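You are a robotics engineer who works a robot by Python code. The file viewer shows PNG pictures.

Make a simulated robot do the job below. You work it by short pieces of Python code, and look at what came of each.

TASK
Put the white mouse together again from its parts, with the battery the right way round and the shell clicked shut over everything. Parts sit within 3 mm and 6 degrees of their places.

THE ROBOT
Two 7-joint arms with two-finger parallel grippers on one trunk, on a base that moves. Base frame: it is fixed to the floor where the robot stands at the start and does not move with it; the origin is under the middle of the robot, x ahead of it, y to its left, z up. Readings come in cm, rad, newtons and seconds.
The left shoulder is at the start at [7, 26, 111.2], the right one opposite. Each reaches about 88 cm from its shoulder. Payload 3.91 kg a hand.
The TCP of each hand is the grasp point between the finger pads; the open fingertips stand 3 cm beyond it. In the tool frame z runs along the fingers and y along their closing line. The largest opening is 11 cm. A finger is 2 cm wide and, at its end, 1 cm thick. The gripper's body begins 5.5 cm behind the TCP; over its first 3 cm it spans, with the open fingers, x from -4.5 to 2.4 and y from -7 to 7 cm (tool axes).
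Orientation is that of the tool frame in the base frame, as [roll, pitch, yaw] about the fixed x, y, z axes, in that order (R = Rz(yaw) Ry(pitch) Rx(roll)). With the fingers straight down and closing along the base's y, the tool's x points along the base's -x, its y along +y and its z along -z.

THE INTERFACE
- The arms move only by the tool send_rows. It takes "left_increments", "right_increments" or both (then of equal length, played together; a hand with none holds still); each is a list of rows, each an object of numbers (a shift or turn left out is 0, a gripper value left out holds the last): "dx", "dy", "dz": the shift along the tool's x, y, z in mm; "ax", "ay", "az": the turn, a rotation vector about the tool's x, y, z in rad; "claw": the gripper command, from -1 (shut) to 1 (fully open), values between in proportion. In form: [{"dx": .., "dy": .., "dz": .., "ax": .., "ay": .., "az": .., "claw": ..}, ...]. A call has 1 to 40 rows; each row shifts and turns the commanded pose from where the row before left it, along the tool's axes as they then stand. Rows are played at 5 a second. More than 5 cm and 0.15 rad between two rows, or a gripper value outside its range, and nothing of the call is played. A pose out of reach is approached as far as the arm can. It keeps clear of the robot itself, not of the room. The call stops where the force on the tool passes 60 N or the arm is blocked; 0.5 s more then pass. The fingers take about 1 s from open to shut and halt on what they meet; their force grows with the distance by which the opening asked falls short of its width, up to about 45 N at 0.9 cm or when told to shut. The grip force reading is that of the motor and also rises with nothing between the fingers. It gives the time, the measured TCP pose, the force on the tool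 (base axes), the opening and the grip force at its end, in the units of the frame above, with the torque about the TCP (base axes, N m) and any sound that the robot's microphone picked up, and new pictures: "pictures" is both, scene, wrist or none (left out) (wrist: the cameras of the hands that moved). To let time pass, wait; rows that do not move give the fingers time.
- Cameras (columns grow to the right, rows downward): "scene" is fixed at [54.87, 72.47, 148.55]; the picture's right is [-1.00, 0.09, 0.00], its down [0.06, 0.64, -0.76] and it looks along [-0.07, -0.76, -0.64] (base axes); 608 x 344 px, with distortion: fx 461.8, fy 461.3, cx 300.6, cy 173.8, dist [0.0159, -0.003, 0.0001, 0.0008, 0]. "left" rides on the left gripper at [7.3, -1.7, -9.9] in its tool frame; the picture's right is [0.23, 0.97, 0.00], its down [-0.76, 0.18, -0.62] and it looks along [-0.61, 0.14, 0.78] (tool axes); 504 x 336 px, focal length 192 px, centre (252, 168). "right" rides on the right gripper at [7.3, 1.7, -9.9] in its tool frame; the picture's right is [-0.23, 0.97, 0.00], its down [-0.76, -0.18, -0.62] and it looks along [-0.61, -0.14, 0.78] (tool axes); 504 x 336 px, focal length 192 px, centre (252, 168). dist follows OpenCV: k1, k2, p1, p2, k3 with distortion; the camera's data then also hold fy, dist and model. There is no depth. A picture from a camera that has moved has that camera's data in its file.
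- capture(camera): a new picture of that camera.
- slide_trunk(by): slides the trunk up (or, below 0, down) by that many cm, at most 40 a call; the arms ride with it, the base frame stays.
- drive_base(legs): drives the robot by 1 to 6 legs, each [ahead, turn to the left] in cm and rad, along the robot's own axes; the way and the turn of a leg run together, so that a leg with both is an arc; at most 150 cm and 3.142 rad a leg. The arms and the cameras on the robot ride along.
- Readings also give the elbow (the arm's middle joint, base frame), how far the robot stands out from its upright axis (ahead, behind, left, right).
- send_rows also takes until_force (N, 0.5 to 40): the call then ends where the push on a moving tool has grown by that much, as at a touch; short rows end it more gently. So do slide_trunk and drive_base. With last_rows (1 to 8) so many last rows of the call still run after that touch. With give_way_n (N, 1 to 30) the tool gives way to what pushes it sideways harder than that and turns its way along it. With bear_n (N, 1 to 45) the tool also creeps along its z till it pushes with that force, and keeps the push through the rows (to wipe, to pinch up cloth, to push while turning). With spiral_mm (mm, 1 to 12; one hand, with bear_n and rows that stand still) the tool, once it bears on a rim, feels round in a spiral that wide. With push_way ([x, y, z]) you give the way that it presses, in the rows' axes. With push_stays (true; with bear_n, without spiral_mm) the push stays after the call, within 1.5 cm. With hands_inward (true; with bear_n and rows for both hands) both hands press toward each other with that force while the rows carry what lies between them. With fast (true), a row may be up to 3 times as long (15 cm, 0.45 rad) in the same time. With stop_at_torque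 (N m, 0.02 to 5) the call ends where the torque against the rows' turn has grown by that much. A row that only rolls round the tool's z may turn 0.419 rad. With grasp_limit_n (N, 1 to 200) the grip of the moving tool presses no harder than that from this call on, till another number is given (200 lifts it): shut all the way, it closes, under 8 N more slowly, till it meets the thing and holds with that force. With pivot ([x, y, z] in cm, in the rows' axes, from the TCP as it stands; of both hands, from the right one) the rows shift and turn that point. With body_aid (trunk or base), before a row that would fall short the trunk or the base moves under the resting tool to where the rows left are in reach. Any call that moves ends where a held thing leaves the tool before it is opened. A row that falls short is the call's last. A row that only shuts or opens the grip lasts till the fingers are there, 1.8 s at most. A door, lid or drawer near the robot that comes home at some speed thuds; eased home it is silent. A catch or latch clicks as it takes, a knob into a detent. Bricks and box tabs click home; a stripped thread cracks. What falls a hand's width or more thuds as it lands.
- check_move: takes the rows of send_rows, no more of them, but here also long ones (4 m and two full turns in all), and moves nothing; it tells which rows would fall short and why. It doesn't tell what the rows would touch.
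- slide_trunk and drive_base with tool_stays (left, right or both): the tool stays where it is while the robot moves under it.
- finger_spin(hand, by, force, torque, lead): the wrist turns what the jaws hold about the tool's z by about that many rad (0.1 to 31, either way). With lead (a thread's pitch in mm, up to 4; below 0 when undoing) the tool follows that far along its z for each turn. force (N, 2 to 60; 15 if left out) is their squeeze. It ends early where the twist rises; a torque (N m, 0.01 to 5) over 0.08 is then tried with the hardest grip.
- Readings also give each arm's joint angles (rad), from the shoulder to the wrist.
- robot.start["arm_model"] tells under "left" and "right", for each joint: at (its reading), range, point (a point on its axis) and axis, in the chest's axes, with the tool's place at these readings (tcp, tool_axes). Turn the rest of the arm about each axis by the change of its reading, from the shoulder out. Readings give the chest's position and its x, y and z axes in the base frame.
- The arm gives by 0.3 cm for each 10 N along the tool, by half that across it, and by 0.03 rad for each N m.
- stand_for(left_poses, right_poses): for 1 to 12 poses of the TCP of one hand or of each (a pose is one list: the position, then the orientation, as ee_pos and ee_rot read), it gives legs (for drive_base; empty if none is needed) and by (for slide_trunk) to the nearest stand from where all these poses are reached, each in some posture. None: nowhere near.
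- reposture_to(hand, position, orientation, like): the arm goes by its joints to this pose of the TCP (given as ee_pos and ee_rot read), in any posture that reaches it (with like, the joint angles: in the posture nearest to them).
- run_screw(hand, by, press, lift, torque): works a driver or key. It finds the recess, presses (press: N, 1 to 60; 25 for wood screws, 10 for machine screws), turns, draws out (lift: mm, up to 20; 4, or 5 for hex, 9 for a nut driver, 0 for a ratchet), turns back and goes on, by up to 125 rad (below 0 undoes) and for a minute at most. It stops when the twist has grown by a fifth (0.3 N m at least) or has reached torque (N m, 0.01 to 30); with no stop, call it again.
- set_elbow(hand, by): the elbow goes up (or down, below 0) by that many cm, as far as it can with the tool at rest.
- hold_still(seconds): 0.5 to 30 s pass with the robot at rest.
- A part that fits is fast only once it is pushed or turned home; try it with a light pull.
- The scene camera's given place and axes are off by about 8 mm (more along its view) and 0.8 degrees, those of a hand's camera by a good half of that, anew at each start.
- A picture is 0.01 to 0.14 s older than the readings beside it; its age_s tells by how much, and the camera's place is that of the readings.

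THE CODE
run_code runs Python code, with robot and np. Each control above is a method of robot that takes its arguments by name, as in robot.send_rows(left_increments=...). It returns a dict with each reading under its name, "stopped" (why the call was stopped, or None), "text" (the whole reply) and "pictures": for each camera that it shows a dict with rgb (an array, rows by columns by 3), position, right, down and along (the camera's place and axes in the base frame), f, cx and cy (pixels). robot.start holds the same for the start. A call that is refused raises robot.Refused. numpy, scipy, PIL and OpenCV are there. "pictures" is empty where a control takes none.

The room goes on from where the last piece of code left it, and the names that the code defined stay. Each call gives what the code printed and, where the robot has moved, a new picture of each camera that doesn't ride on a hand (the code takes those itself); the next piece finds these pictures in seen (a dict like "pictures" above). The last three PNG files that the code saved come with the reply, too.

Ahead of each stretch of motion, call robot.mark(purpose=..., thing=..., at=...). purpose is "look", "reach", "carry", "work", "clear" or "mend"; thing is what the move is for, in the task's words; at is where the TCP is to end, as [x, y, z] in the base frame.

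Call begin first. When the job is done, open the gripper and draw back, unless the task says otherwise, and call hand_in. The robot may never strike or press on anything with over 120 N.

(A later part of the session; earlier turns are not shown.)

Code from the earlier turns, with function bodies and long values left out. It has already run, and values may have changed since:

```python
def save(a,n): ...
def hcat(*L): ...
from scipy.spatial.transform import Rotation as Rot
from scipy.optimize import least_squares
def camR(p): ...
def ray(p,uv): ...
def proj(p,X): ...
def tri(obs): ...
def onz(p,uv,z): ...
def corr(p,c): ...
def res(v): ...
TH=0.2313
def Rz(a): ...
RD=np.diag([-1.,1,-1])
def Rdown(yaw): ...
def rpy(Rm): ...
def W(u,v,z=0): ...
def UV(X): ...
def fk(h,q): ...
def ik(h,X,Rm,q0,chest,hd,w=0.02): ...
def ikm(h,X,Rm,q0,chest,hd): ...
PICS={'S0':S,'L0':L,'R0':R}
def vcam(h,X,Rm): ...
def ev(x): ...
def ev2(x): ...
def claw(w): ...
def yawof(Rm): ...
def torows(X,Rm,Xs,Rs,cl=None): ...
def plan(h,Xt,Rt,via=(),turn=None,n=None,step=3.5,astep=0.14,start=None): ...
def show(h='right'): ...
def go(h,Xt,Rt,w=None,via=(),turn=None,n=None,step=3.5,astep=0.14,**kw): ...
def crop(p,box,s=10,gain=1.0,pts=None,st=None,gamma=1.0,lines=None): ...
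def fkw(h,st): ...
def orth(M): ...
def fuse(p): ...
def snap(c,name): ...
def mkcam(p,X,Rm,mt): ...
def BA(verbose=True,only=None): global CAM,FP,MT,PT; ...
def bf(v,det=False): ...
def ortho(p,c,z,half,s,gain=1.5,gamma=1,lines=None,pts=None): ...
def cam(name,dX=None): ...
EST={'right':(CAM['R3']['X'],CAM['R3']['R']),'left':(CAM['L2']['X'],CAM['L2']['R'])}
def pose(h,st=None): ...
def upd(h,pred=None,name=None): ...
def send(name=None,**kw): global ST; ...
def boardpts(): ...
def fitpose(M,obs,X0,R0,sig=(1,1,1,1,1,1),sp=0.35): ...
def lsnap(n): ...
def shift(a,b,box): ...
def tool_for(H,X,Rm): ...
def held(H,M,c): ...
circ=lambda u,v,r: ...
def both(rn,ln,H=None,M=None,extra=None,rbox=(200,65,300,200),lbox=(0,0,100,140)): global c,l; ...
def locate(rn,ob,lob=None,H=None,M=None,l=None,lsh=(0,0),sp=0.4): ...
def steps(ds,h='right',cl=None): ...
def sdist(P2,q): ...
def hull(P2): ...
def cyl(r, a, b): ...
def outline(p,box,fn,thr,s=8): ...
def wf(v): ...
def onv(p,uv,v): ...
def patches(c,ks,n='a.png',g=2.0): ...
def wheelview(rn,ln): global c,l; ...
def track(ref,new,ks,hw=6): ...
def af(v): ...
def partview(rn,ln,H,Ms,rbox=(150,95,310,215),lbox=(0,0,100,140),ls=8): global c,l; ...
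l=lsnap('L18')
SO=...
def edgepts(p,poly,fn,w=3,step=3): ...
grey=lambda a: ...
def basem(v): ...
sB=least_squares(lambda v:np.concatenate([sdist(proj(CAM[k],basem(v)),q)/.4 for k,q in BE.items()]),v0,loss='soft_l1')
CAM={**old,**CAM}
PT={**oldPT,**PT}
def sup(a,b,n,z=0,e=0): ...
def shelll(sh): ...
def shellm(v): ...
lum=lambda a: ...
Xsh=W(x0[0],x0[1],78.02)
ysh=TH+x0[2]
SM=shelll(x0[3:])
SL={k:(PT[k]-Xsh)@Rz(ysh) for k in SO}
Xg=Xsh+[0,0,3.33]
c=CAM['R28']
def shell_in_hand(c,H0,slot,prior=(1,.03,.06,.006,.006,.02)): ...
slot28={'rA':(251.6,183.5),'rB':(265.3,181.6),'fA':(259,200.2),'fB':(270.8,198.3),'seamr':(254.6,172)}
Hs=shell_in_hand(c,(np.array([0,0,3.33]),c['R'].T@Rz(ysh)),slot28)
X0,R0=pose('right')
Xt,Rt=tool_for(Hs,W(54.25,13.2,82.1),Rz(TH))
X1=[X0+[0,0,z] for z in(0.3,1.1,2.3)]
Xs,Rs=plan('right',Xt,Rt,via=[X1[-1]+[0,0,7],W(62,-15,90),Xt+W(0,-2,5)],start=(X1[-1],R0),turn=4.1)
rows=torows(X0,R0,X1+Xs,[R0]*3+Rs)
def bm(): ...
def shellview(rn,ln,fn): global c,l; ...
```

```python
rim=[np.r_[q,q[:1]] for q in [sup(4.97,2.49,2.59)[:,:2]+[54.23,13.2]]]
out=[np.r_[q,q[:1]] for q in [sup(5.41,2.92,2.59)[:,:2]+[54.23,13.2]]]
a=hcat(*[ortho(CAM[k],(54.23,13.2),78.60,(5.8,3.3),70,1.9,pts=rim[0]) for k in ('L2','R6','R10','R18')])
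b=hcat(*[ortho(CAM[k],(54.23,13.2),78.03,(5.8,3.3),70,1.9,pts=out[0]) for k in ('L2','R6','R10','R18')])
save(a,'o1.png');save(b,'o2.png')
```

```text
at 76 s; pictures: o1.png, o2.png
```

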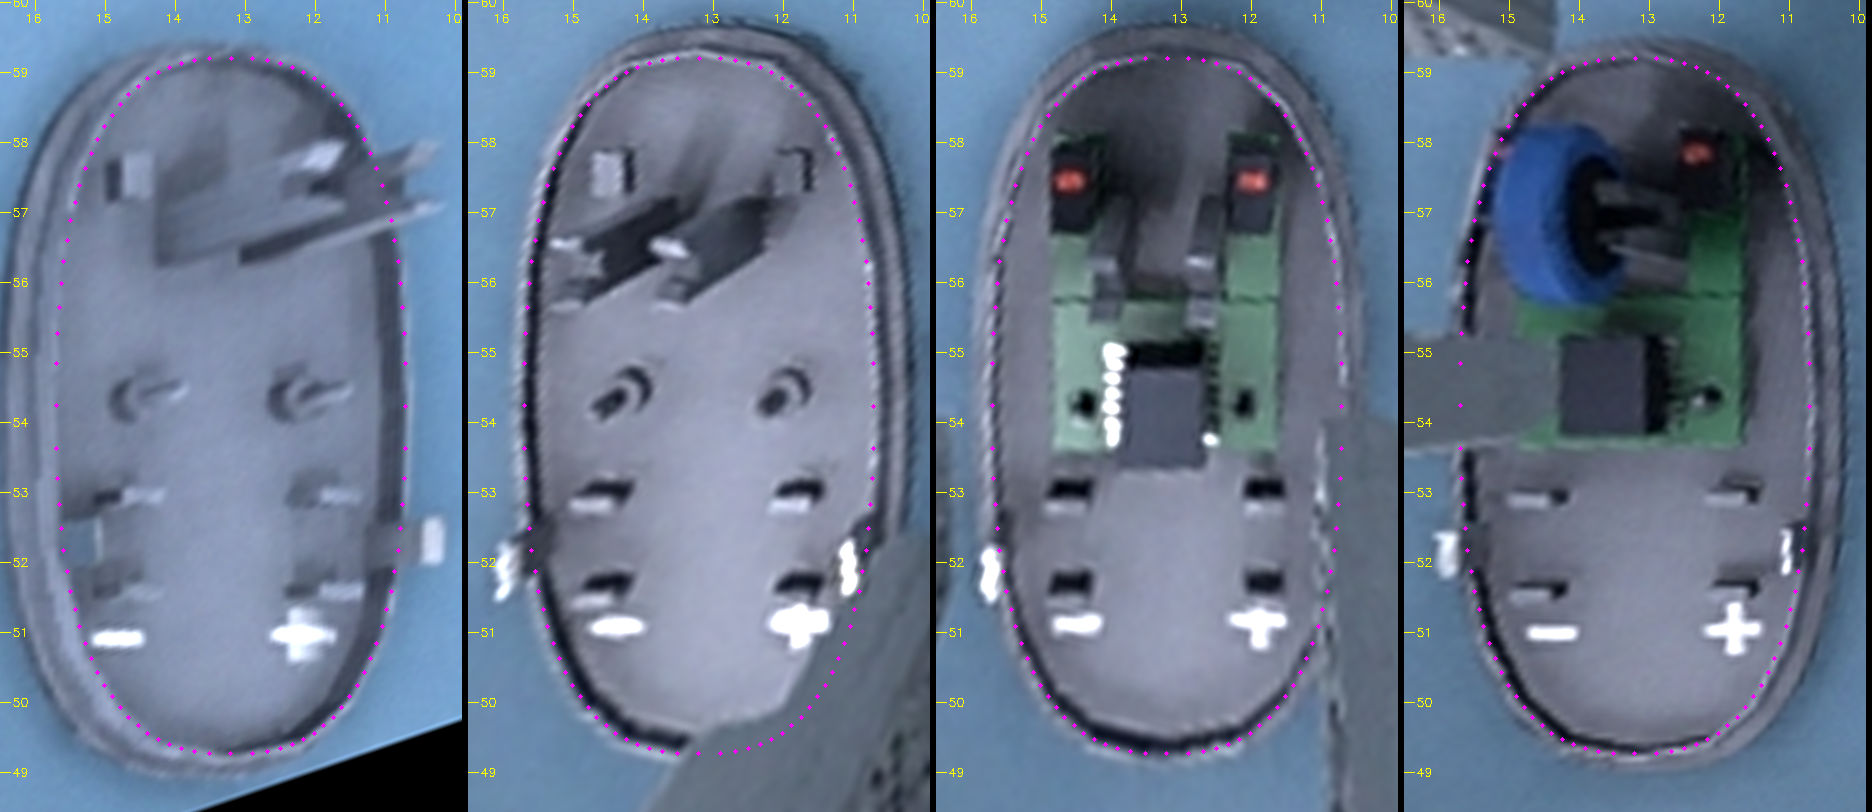

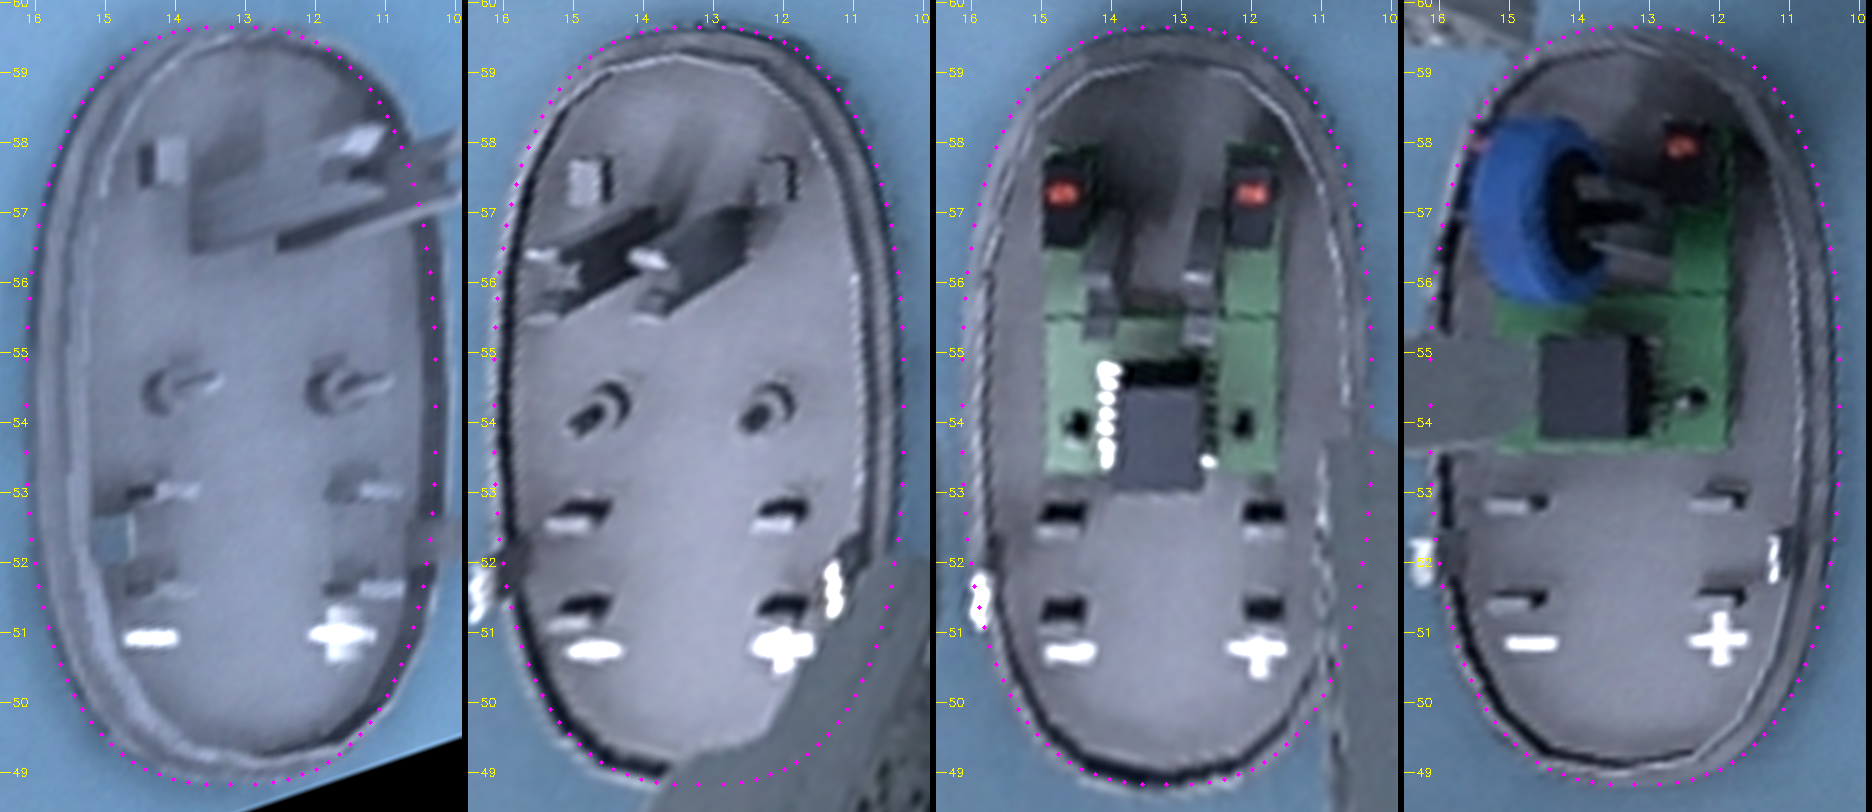

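```python
def bm(): return W(54.23,13.2,0)+np.r_[sup(5.37,2.87,2.59,78.03),sup(5.37,2.87,2.59,78.28)]@Rz(TH).T
def locshell(rn,l,usebase=True):
    p=PICS[rn];X0,R0=fuse(p);c0=mkcam(p,X0,R0,MT['right']);Mt=Hs[0]+SM@Hs[1].T
    eL=edgepts(l,hull(proj(l,X0+Mt@R0.T)),lum,w=3.5);eL=eL[eL[:,2]>18,:2];eL=eL[(eL[:,1]<62)|(eL[:,1]>104)|(eL[:,0]<20)]
    eR=np.zeros((0,2))
    if usebase:
        eR=edgepts(c0,hull(proj(c0,bm())),grey,w=3,step=2)[:,:2];eR=eR[sdist(proj(c0,X0+Mt@R0.T),eR)>2.5]
    def f(v):
        X=X0+W(*v[:3]);Rm=Rot.from_rotvec(W(*v[3:6])).as_matrix()@R0;c=mkcam(p,X,Rm,MT['right'])
        return np.r_[(sdist(proj(l,X+Mt@Rm.T),eL)-v[6])/1.0,(sdist(proj(c,bm()),eR)-v[7])/1.0,v[:3]/.07,v[3:6]/.003,v[6:]/.4]
    s_=least_squares(f,np.zeros(8),loss='soft_l1',x_scale=[1,1,1,.05,.05,.05,5,5]);v=s_.x
    X=X0+W(*v[:3]);Rm=Rot.from_rotvec(W(*v[3:6])).as_matrix()@R0;CAM[rn]=mkcam(p,X,Rm,MT['right']);EST['right']=(X,Rm)
    print(len(eL),len(eR),v,'shell',UV(X+Rm@Hs[0]),Rot.from_matrix(Rz(-TH)@Rm@Hs[1]).as_euler('xyz'));return UV(X+Rm@Hs[0])
Xc=locshell('R29',l)
d=np.array([54.23,13.19,79.4])-Xc;print(d);assert np.abs(d[:2]).max()<0.4
send(right_increments=steps([d*[.5,.5,.1],d*[.4,.4,.2],d*[.1,.1,.3],d*[0,0,.25],d*[0,0,.15]]),until_force=3,name='R30')
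l=lsnap('L20');Xc=locshell('R30',l,False)
shellview('R30','L20','s30.png')
save(hcat(crop(c,(200,40,290,100),11,1.6),crop(l,(0,0,100,155),7,1.4)),'s30b.png')
```

```text
44 33 [-0.046 -0.024 -0.054 -0.001 -0.001 -0.001  0.093  0.142] shell [53.995 12.939 82.164] [-0.003  0.002 -0.002]
[ 0.235  0.251 -2.764]
>> right joints allow a turn about the tool's z of: [5.585, -0.524]
  fused-pred [ 0.068  0.173 -0.126] [0.001 0.002 0.   ]
right uvz [54.265 13.409 82.582] yaw-TH -0.0055 z-axis [ 0.004 -0.009 -1.   ] F [-0.968 -0.183  0.2  ] T [-0.037  0.019 -0.01 ] open 5.7 grip 22.0 
  q [1.888, -0.283, -2.016, 1.782, -1.0, 0.194, -2.485] elbow [ 60.61   -5.994 121.33 ] chest z 111.36 stopped None
left shift [-0.11  0.02 -0.07]
58 0 [-0.02  -0.09   0.061 -0.    -0.001 -0.001 -0.078  0.   ] shell [54.272 13.276 79.335] [-0.002  0.004 -0.003]
left shift [-0.11  0.02 -0.07]
shell [54.272 13.276 79.335] [-0.002  0.004 -0.003]
at 77 s; pictures: scene, s30.png, s30b.png
```

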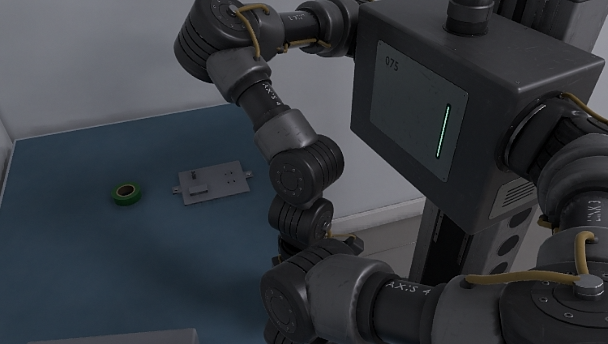

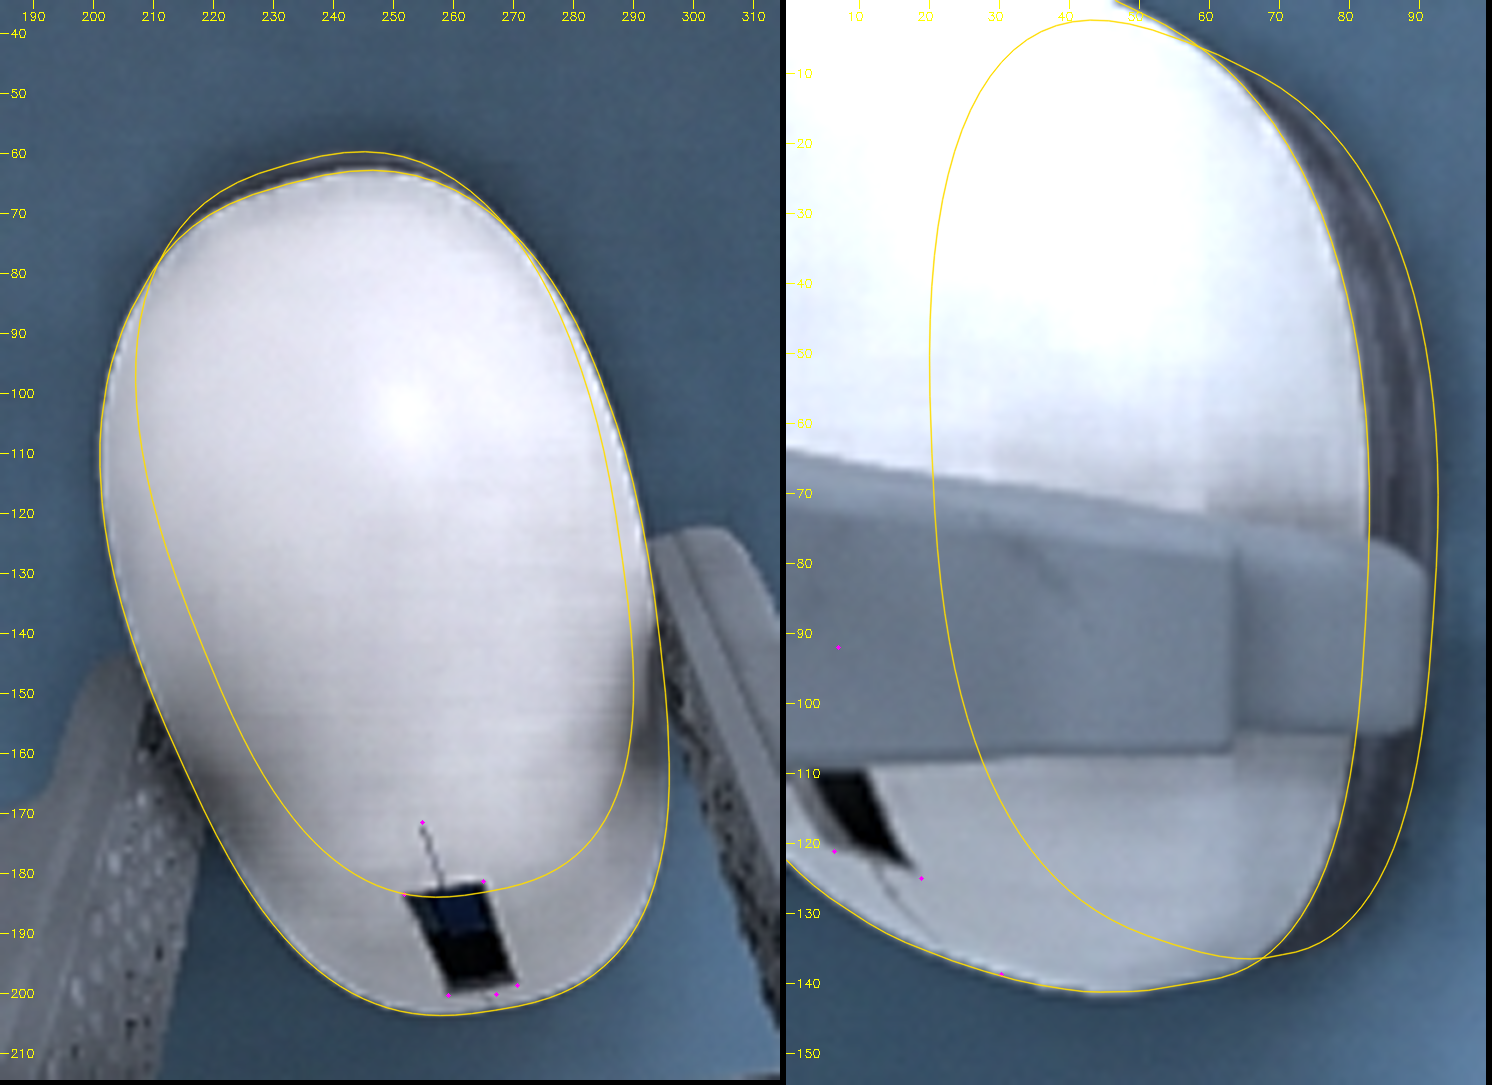

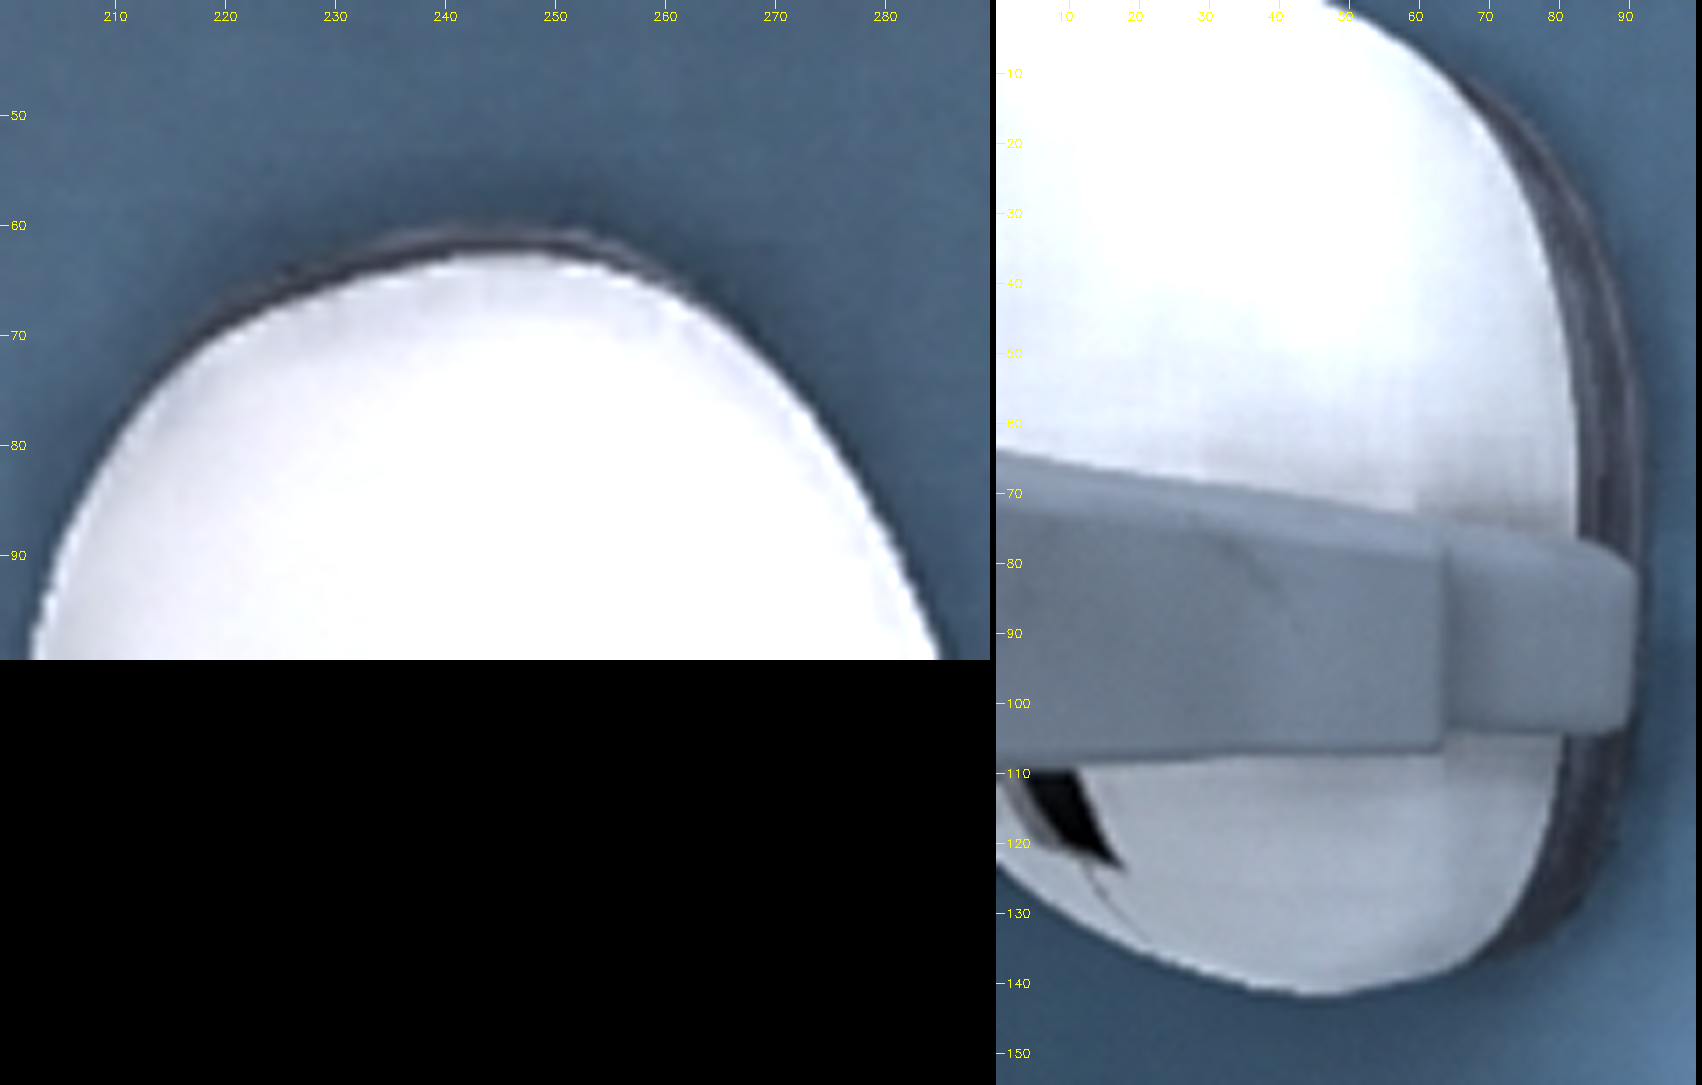

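```python
send(right_increments=steps([(-0.03,-0.07,-0.15),(0,0,-0.15)]+[(0,0,-0.1)]*9),until_force=3,name='R31')
l=lsnap('L21');Xc=locshell('R31',l,False)
shellview('R31','L21','s31.png')
save(hcat(np.vstack([crop(c,(200,45,290,90),11,1.5),crop(c,(215,160,305,210),11,1.3)]),crop(l,(0,0,100,155),7,1.4)),'s31b.png')
```

```text
>> right joints allow a turn about the tool's z of: [5.585, -0.524]
>> stopped in row 11 (right hand): the force on the tool changed by as much as was asked; the commanded pose now lies on the row's line, as far along as the tool got
  fused-pred [0.055 0.055 0.353] [-0.     0.001  0.001]
right uvz [54.271 13.304 81.796] yaw-TH -0.0056 z-axis [ 0.004 -0.01  -1.   ] F [-0.664  0.67   1.3  ] T [-0.022 -0.005  0.02 ] open 5.7 grip 21.9 
  q [1.871, -0.284, -2.03, 1.777, -0.993, 0.178, -2.489] elbow [ 60.604  -6.064 120.18 ] chest z 111.35 stopped stopped in row 11 (right hand): the force on the tool changed by as much as was asked; the commanded pose now lies on the row's line, as far along as the tool got
left shift [-0.13  0.01 -0.06]
63 0 [ 0.001 -0.028  0.004 -0.    -0.001 -0.001 -0.235  0.   ] shell [54.297 13.233 78.492] [-0.002  0.004 -0.003]
left shift [-0.13  0.01 -0.06]
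shell [54.297 13.233 78.492] [-0.002  0.004 -0.003]
at 80 s; pictures: scene, s31.png, s31b.png
```

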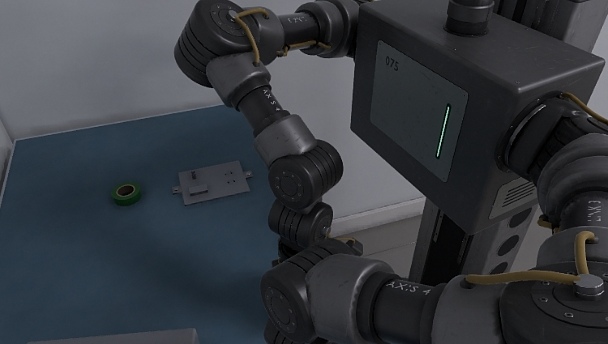

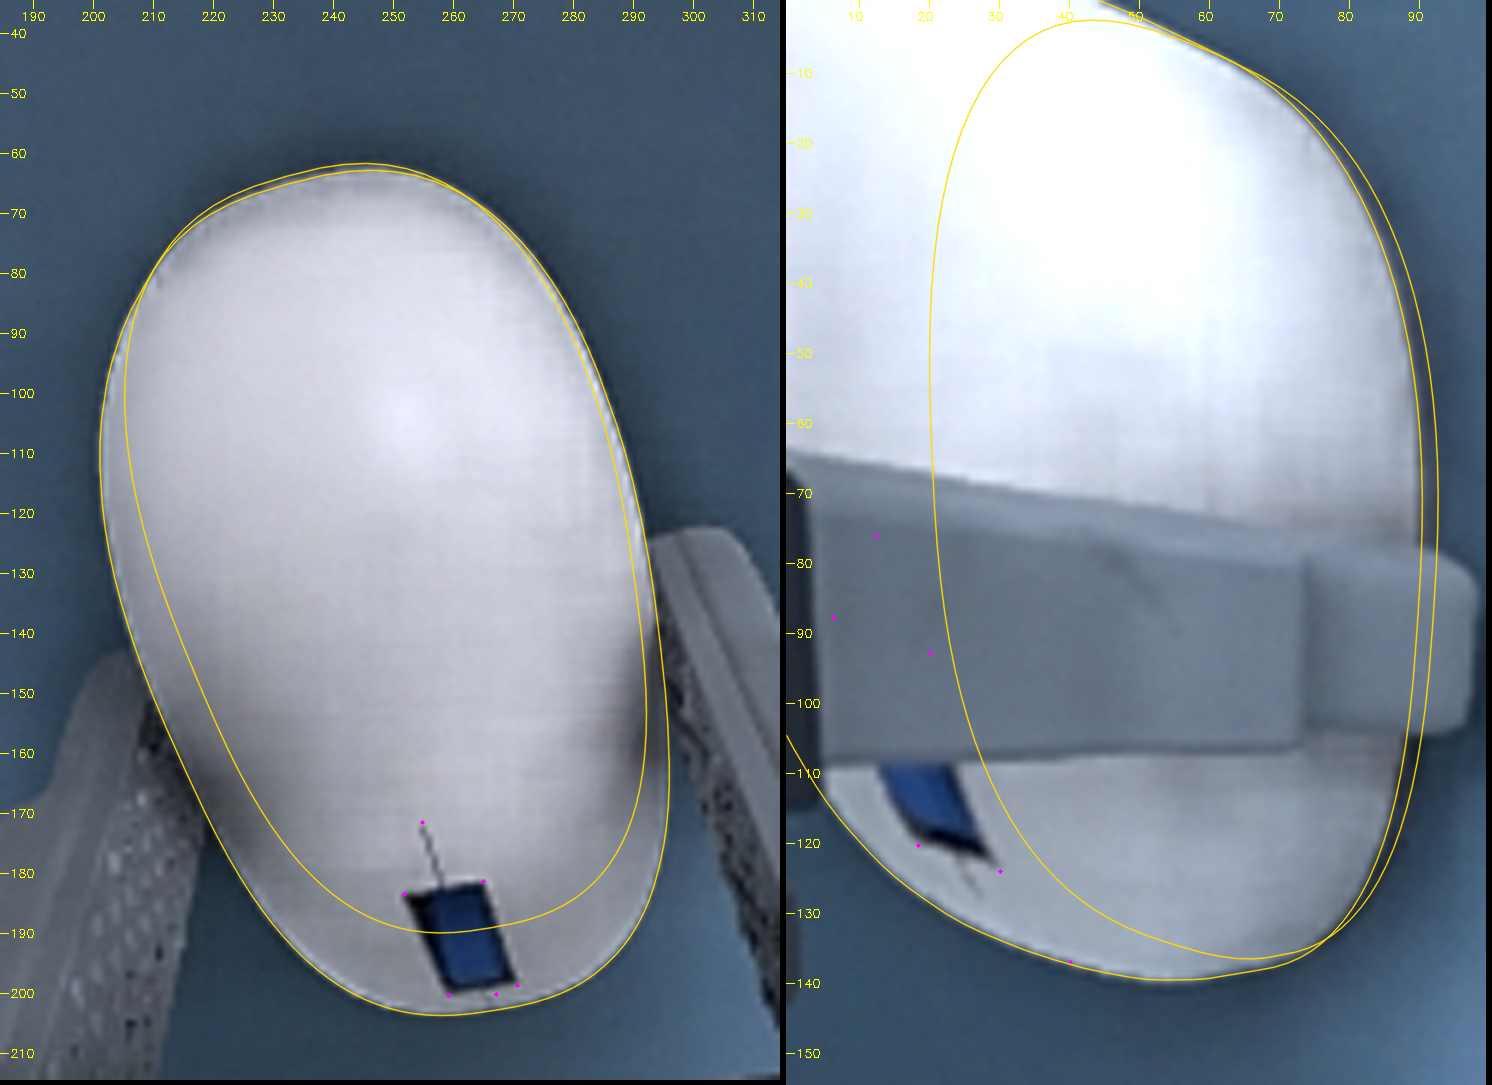

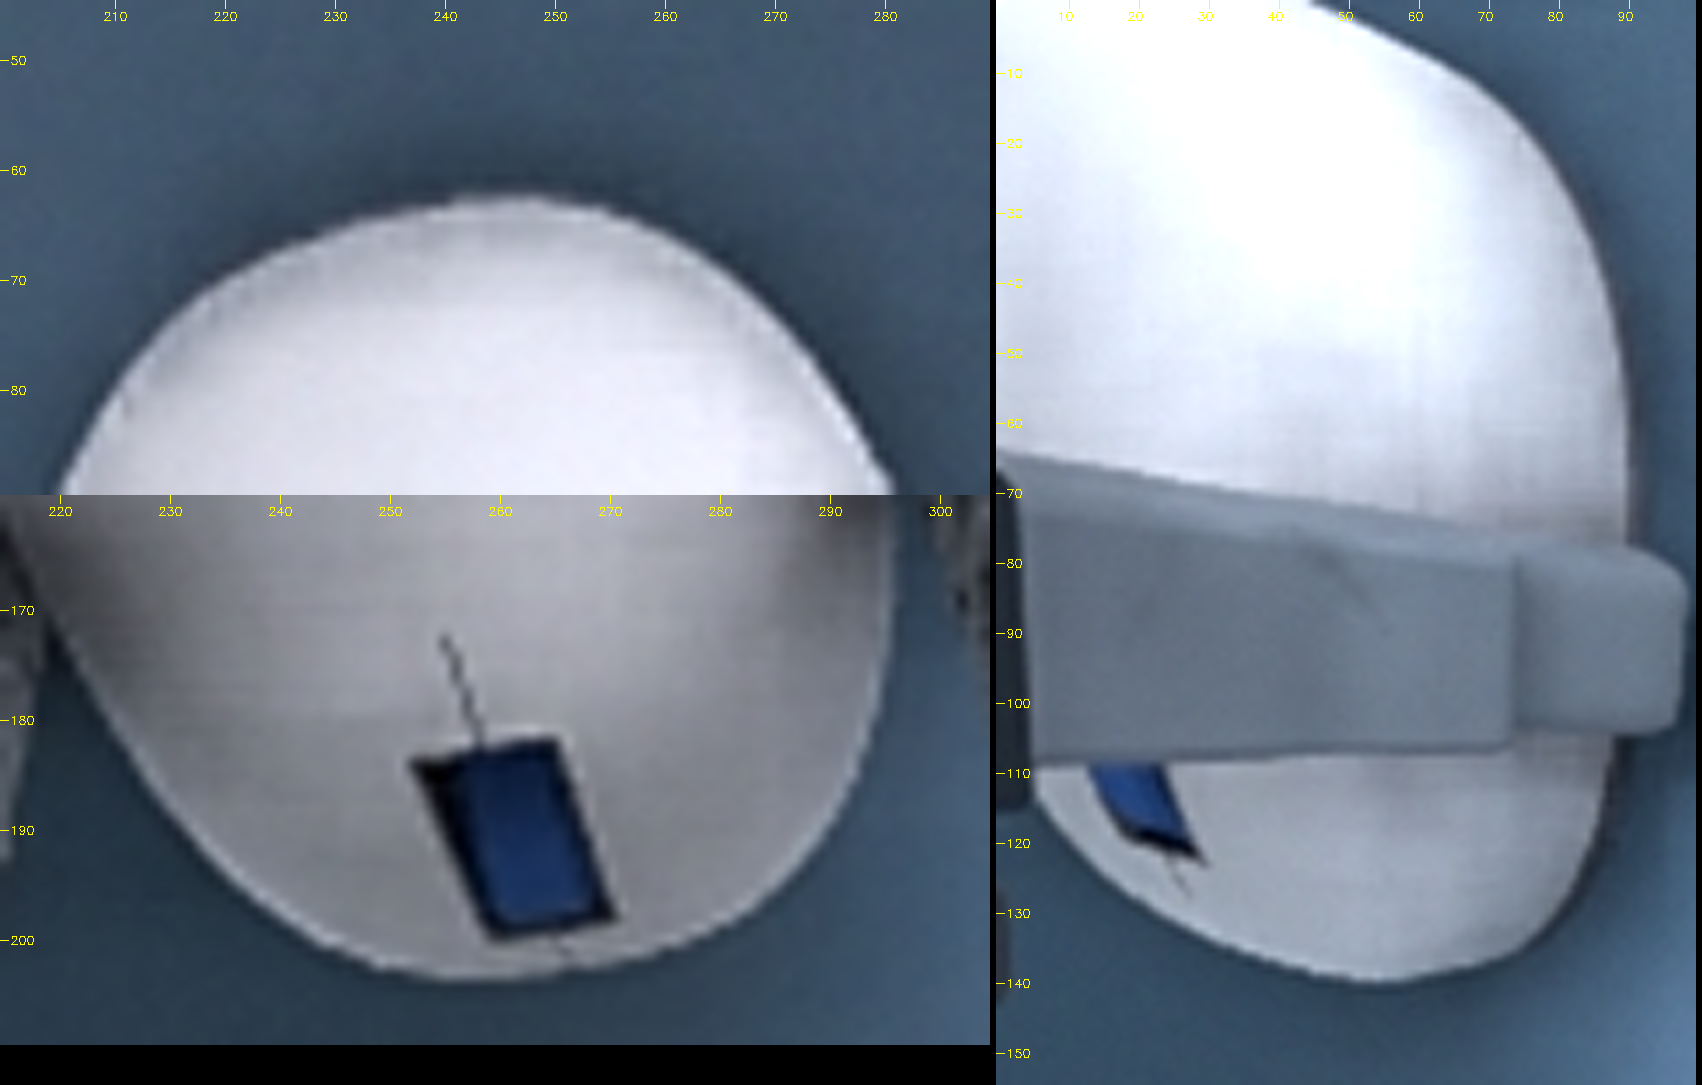

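```python
robot.mark(purpose="work",thing="shell",at=list(map(float,pose('right')[0]-[0,0,0.3])))
send(right_increments=steps([(0,0,-0.1)]*9),until_force=20,grasp_limit_n=30,name='R32')
l=lsnap('L22')
shellview('R32','L22','s32.png')
save(hcat(np.vstack([crop(c,(200,45,290,90),11,1.5),crop(c,(215,160,305,210),11,1.3)]),crop(l,(0,0,100,155),7,1.4)),'s32b.png')
```

```text
>> right joints allow a turn about the tool's z of: [5.585, -0.524]
>> heard: snap
>> stopped in row 9 (right hand): the force on the tool changed by as much as was asked; the commanded pose now lies on the row's line, as far along as the tool got
  fused-pred [0.041 0.046 0.776] [-0.    -0.002  0.002]
right uvz [54.314 13.322 81.676] yaw-TH -0.0043 z-axis [ 0.006 -0.01  -1.   ] F [-0.183  0.968  1.5  ] T [-0.023 -0.056  0.01 ] open 5.71 grip 27.0 
  q [1.868, -0.288, -2.032, 1.773, -0.995, 0.176, -2.491] elbow [ 60.491  -5.802 120.38 ] chest z 111.34 stopped stopped in row 9 (right hand): the force on the tool changed by as much as was asked; the commanded pose now lies on the row's line, as far along as the tool got
left shift [-0.14  0.   -0.03]
left shift [-0.14  0.   -0.03]
shell [54.345 13.279 78.368] [-0.002  0.002 -0.001]
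at 83 s; pictures: scene, s32.png, s32b.png
```

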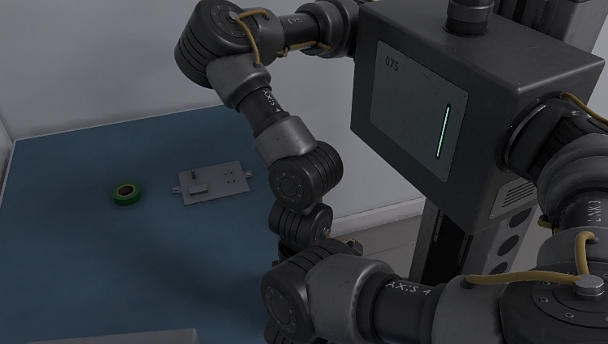

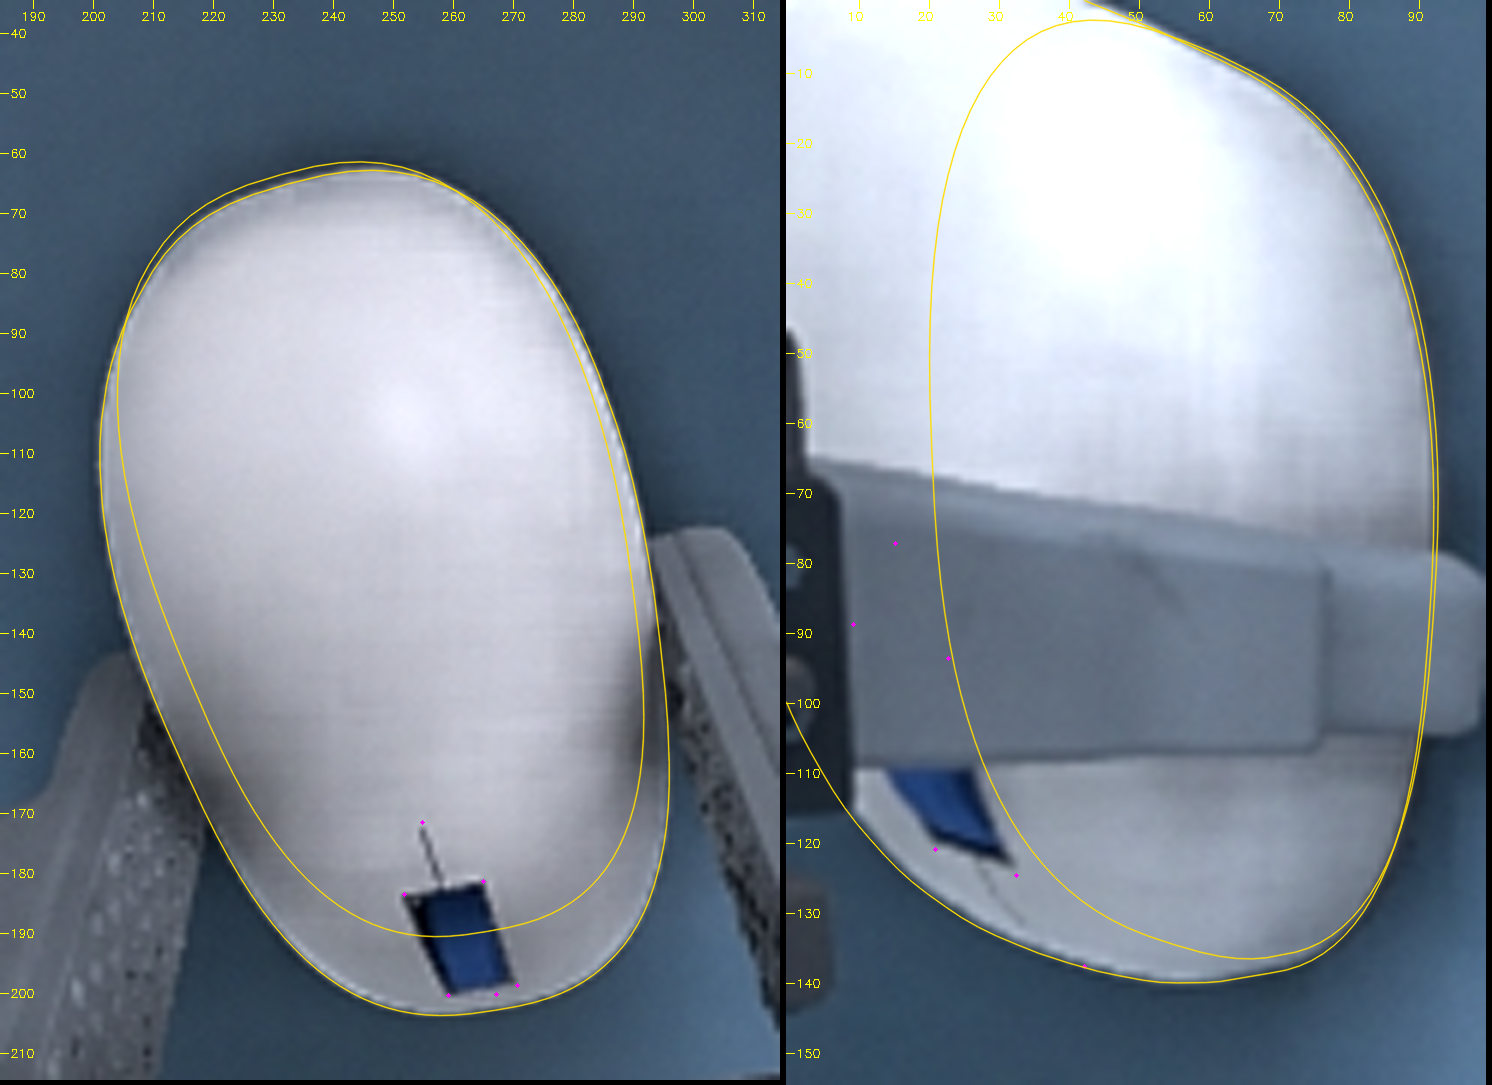

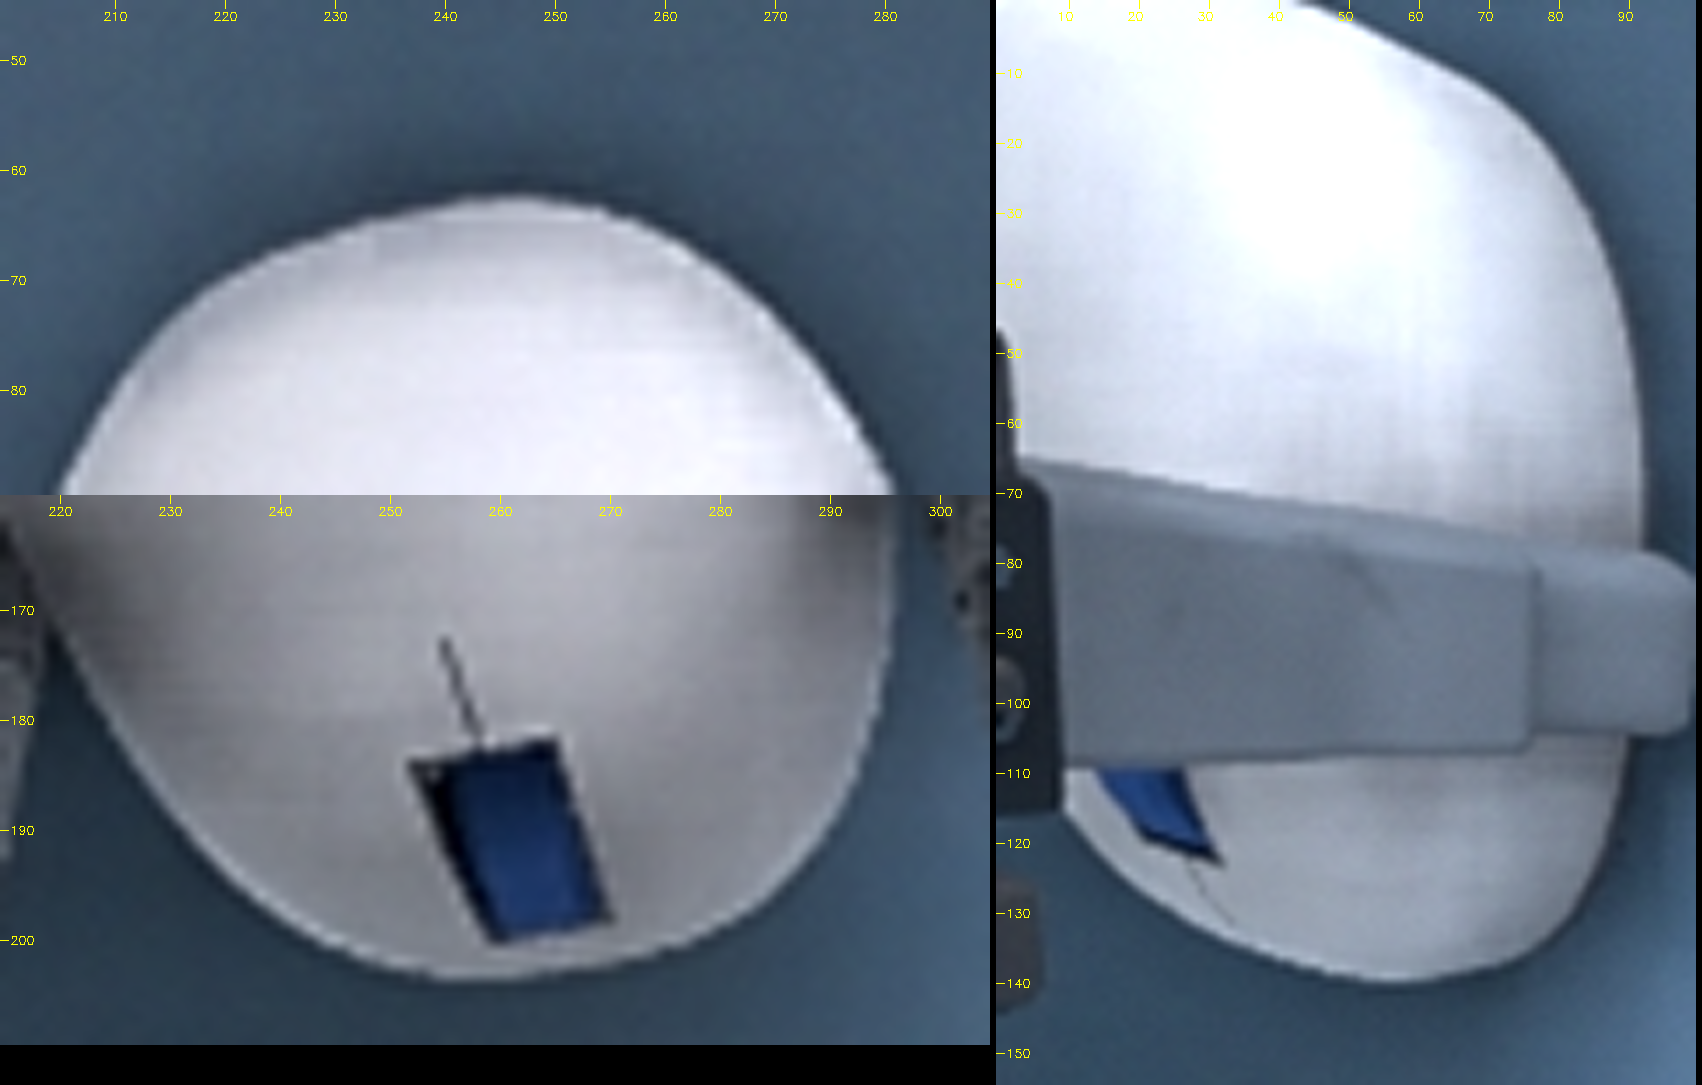

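```python
robot.mark(purpose="work",thing="shell",at=list(map(float,pose('right')[0]+[0,0,0.7])))
send(right_increments=steps([(0,0,0.2),(0,0,0.25),(0,0,0.25)]),until_force=4,name='R33')
c=CAM['R33'];l=lsnap('L23')
save(hcat(np.vstack([crop(c,(200,45,290,90),11,1.5),crop(c,(215,160,305,210),11,1.3)]),crop(l,(0,0,110,155),7,1.4)),'s33b.png')
```

```text
>> right joints allow a turn about the tool's z of: [5.585, -0.524]
  fused-pred [ 0.055  0.006 -0.108] [ 0.001  0.002 -0.001]
right uvz [54.369 13.328 82.268] yaw-TH -0.0049 z-axis [ 0.005 -0.008 -1.   ] F [ 0.143  0.172 -1.3  ] T [ 0.01  -0.002  0.   ] open 5.71 grip 27.0 
  q [1.88, -0.283, -2.021, 1.78, -0.998, 0.187, -2.487] elbow [ 60.45   -5.802 120.8  ] chest z 111.35 stopped None
left shift [-0.11  0.02 -0.05]
at 84 s; pictures: scene, s33b.png
```

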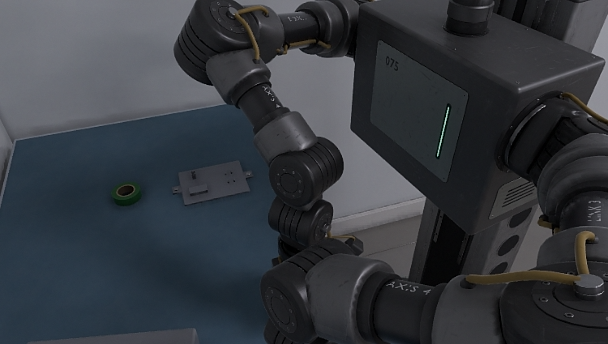

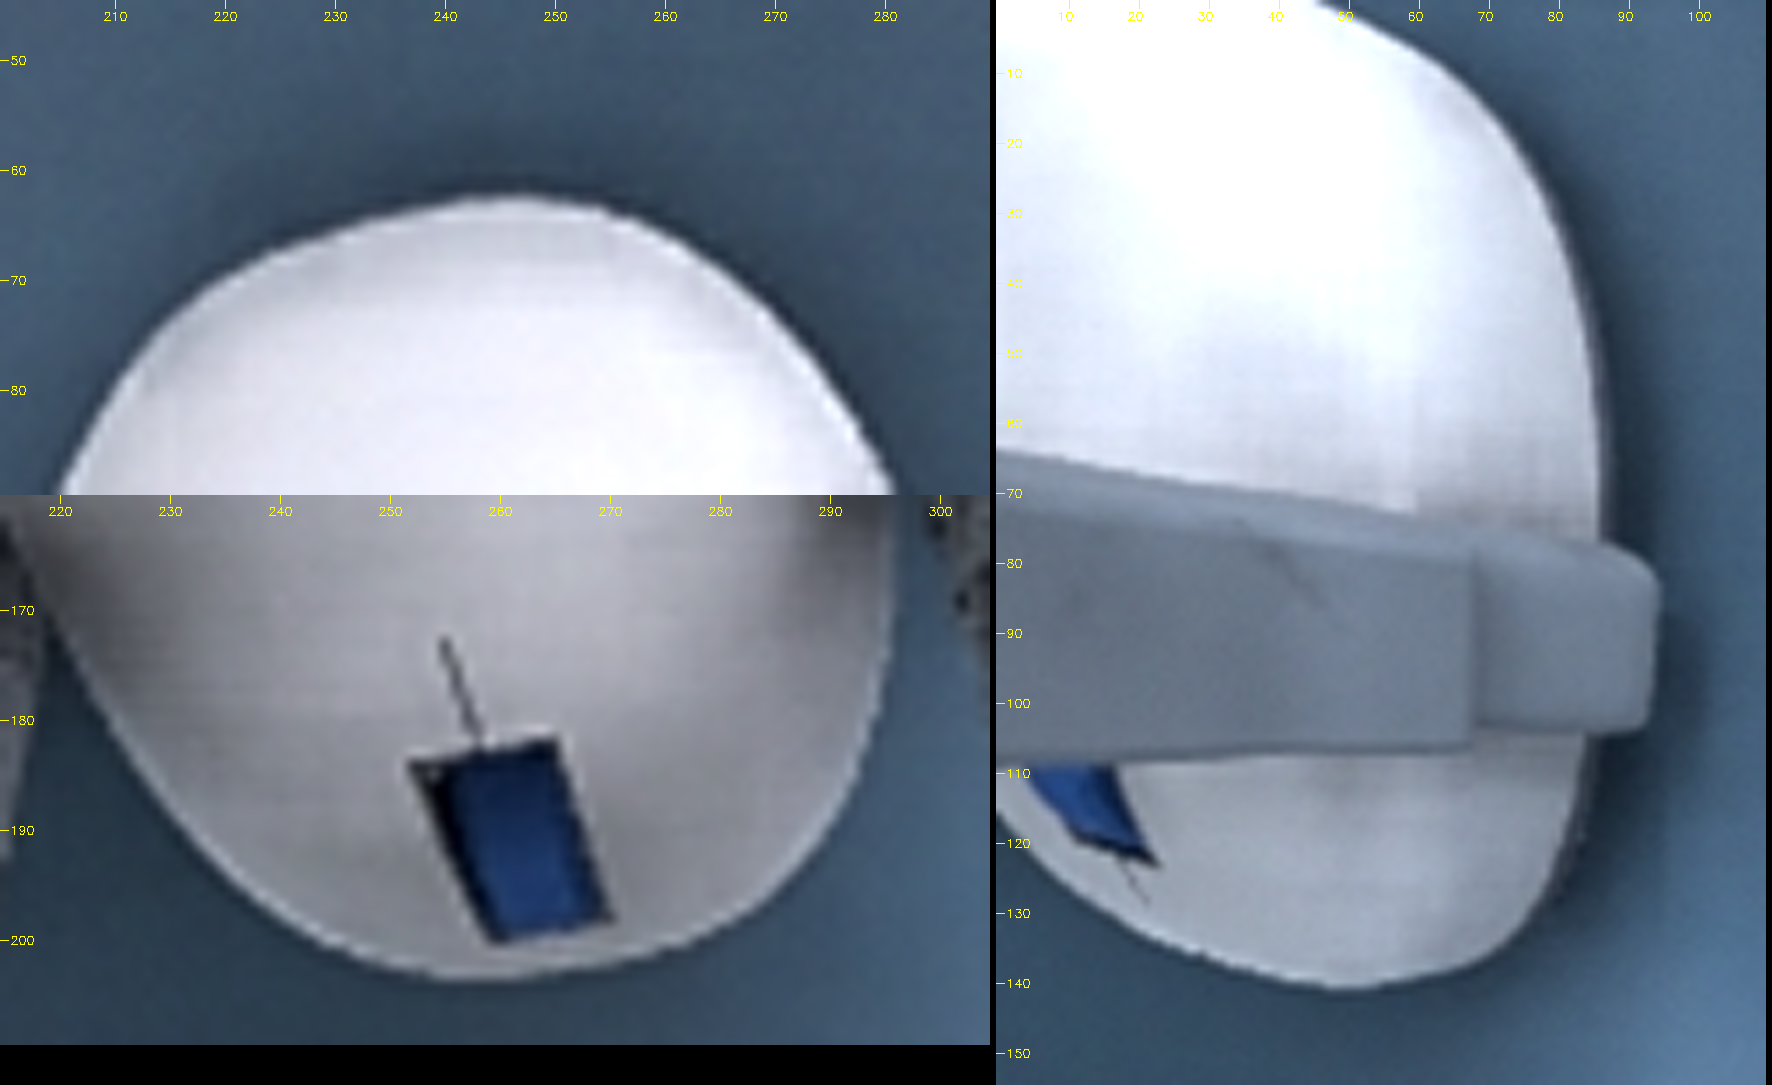

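```python
robot.mark(purpose="carry",thing="mouse",at=list(map(float,pose('right')[0]-[0,0,0.65])))
send(right_increments=steps([(0,0,-0.25),(0,0,-0.2)]+[(0,0,-0.1)]*4),until_force=2.5,name='R34')
X0=pose('right')[0];assert X0[2]<81.8
robot.mark(purpose="clear",thing="mouse",at=list(map(float,X0+W(0,-4,12))))
send(right_increments=steps([(0,0,0)]*3+[(0,0,0.6),(0,0,1.6),(0,-0.1,2.6),(0,-0.8,2.8),(0,-1.4,2.4),(0,-1.2,1.4),(0,-0.5,0.6)],cl=[claw(9)]*10),name='R35')
c=CAM['R35'];l=lsnap('L24')
save(hcat(crop(c,(0,0,504,336),2,1.3),crop(l,(0,0,110,155),6,1.3)),'s35.png')
x,y=proj(c,W(54.3,13.25,79.5))[0];save(crop(c,(x-45,y-55,x+45,y+55),9,1.2),'s35b.png')
```

```text
>> right joints allow a turn about the tool's z of: [5.585, -0.524]
>> stopped in row 6 (right hand): the force on the tool changed by as much as was asked; the commanded pose now lies on the row's line, as far along as the tool got
  fused-pred [0.012 0.038 0.197] [-0.001 -0.001 -0.001]
right uvz [54.381 13.366 81.615] yaw-TH -0.0054 z-axis [ 0.006 -0.01  -1.   ] F [-0.052 -1.529  1.   ] T [-0.017  0.014  0.   ] open 5.71 grip 26.4 
  q [1.868, -0.286, -2.032, 1.773, -0.995, 0.176, -2.491] elbow [ 60.489  -5.811 120.2  ] chest z 111.35 stopped stopped in row 6 (right hand): the force on the tool changed by as much as was asked; the commanded pose now lies on the row's line, as far along as the tool got
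>> right joints allow a turn about the tool's z of: [5.411, -0.524]
  fused-pred [0.085 0.    0.064] [ 0.002 -0.001 -0.   ]
right uvz [54.467  9.367 93.679] yaw-TH -0.0057 z-axis [ 0.007 -0.008 -1.   ] F [ 0.687 -0.573  0.5  ] T [0.002 0.01  0.04 ] open 9.0 grip 0.1 
  q [2.101, -0.113, -1.843, 1.96, -1.072, 0.363, -2.442] elbow [ 59.826 -12.158 129.53 ] chest z 111.35 stopped None
left shift [-0.12  0.   -0.06]
at 88 s; pictures: scene, s35.png, s35b.png
```

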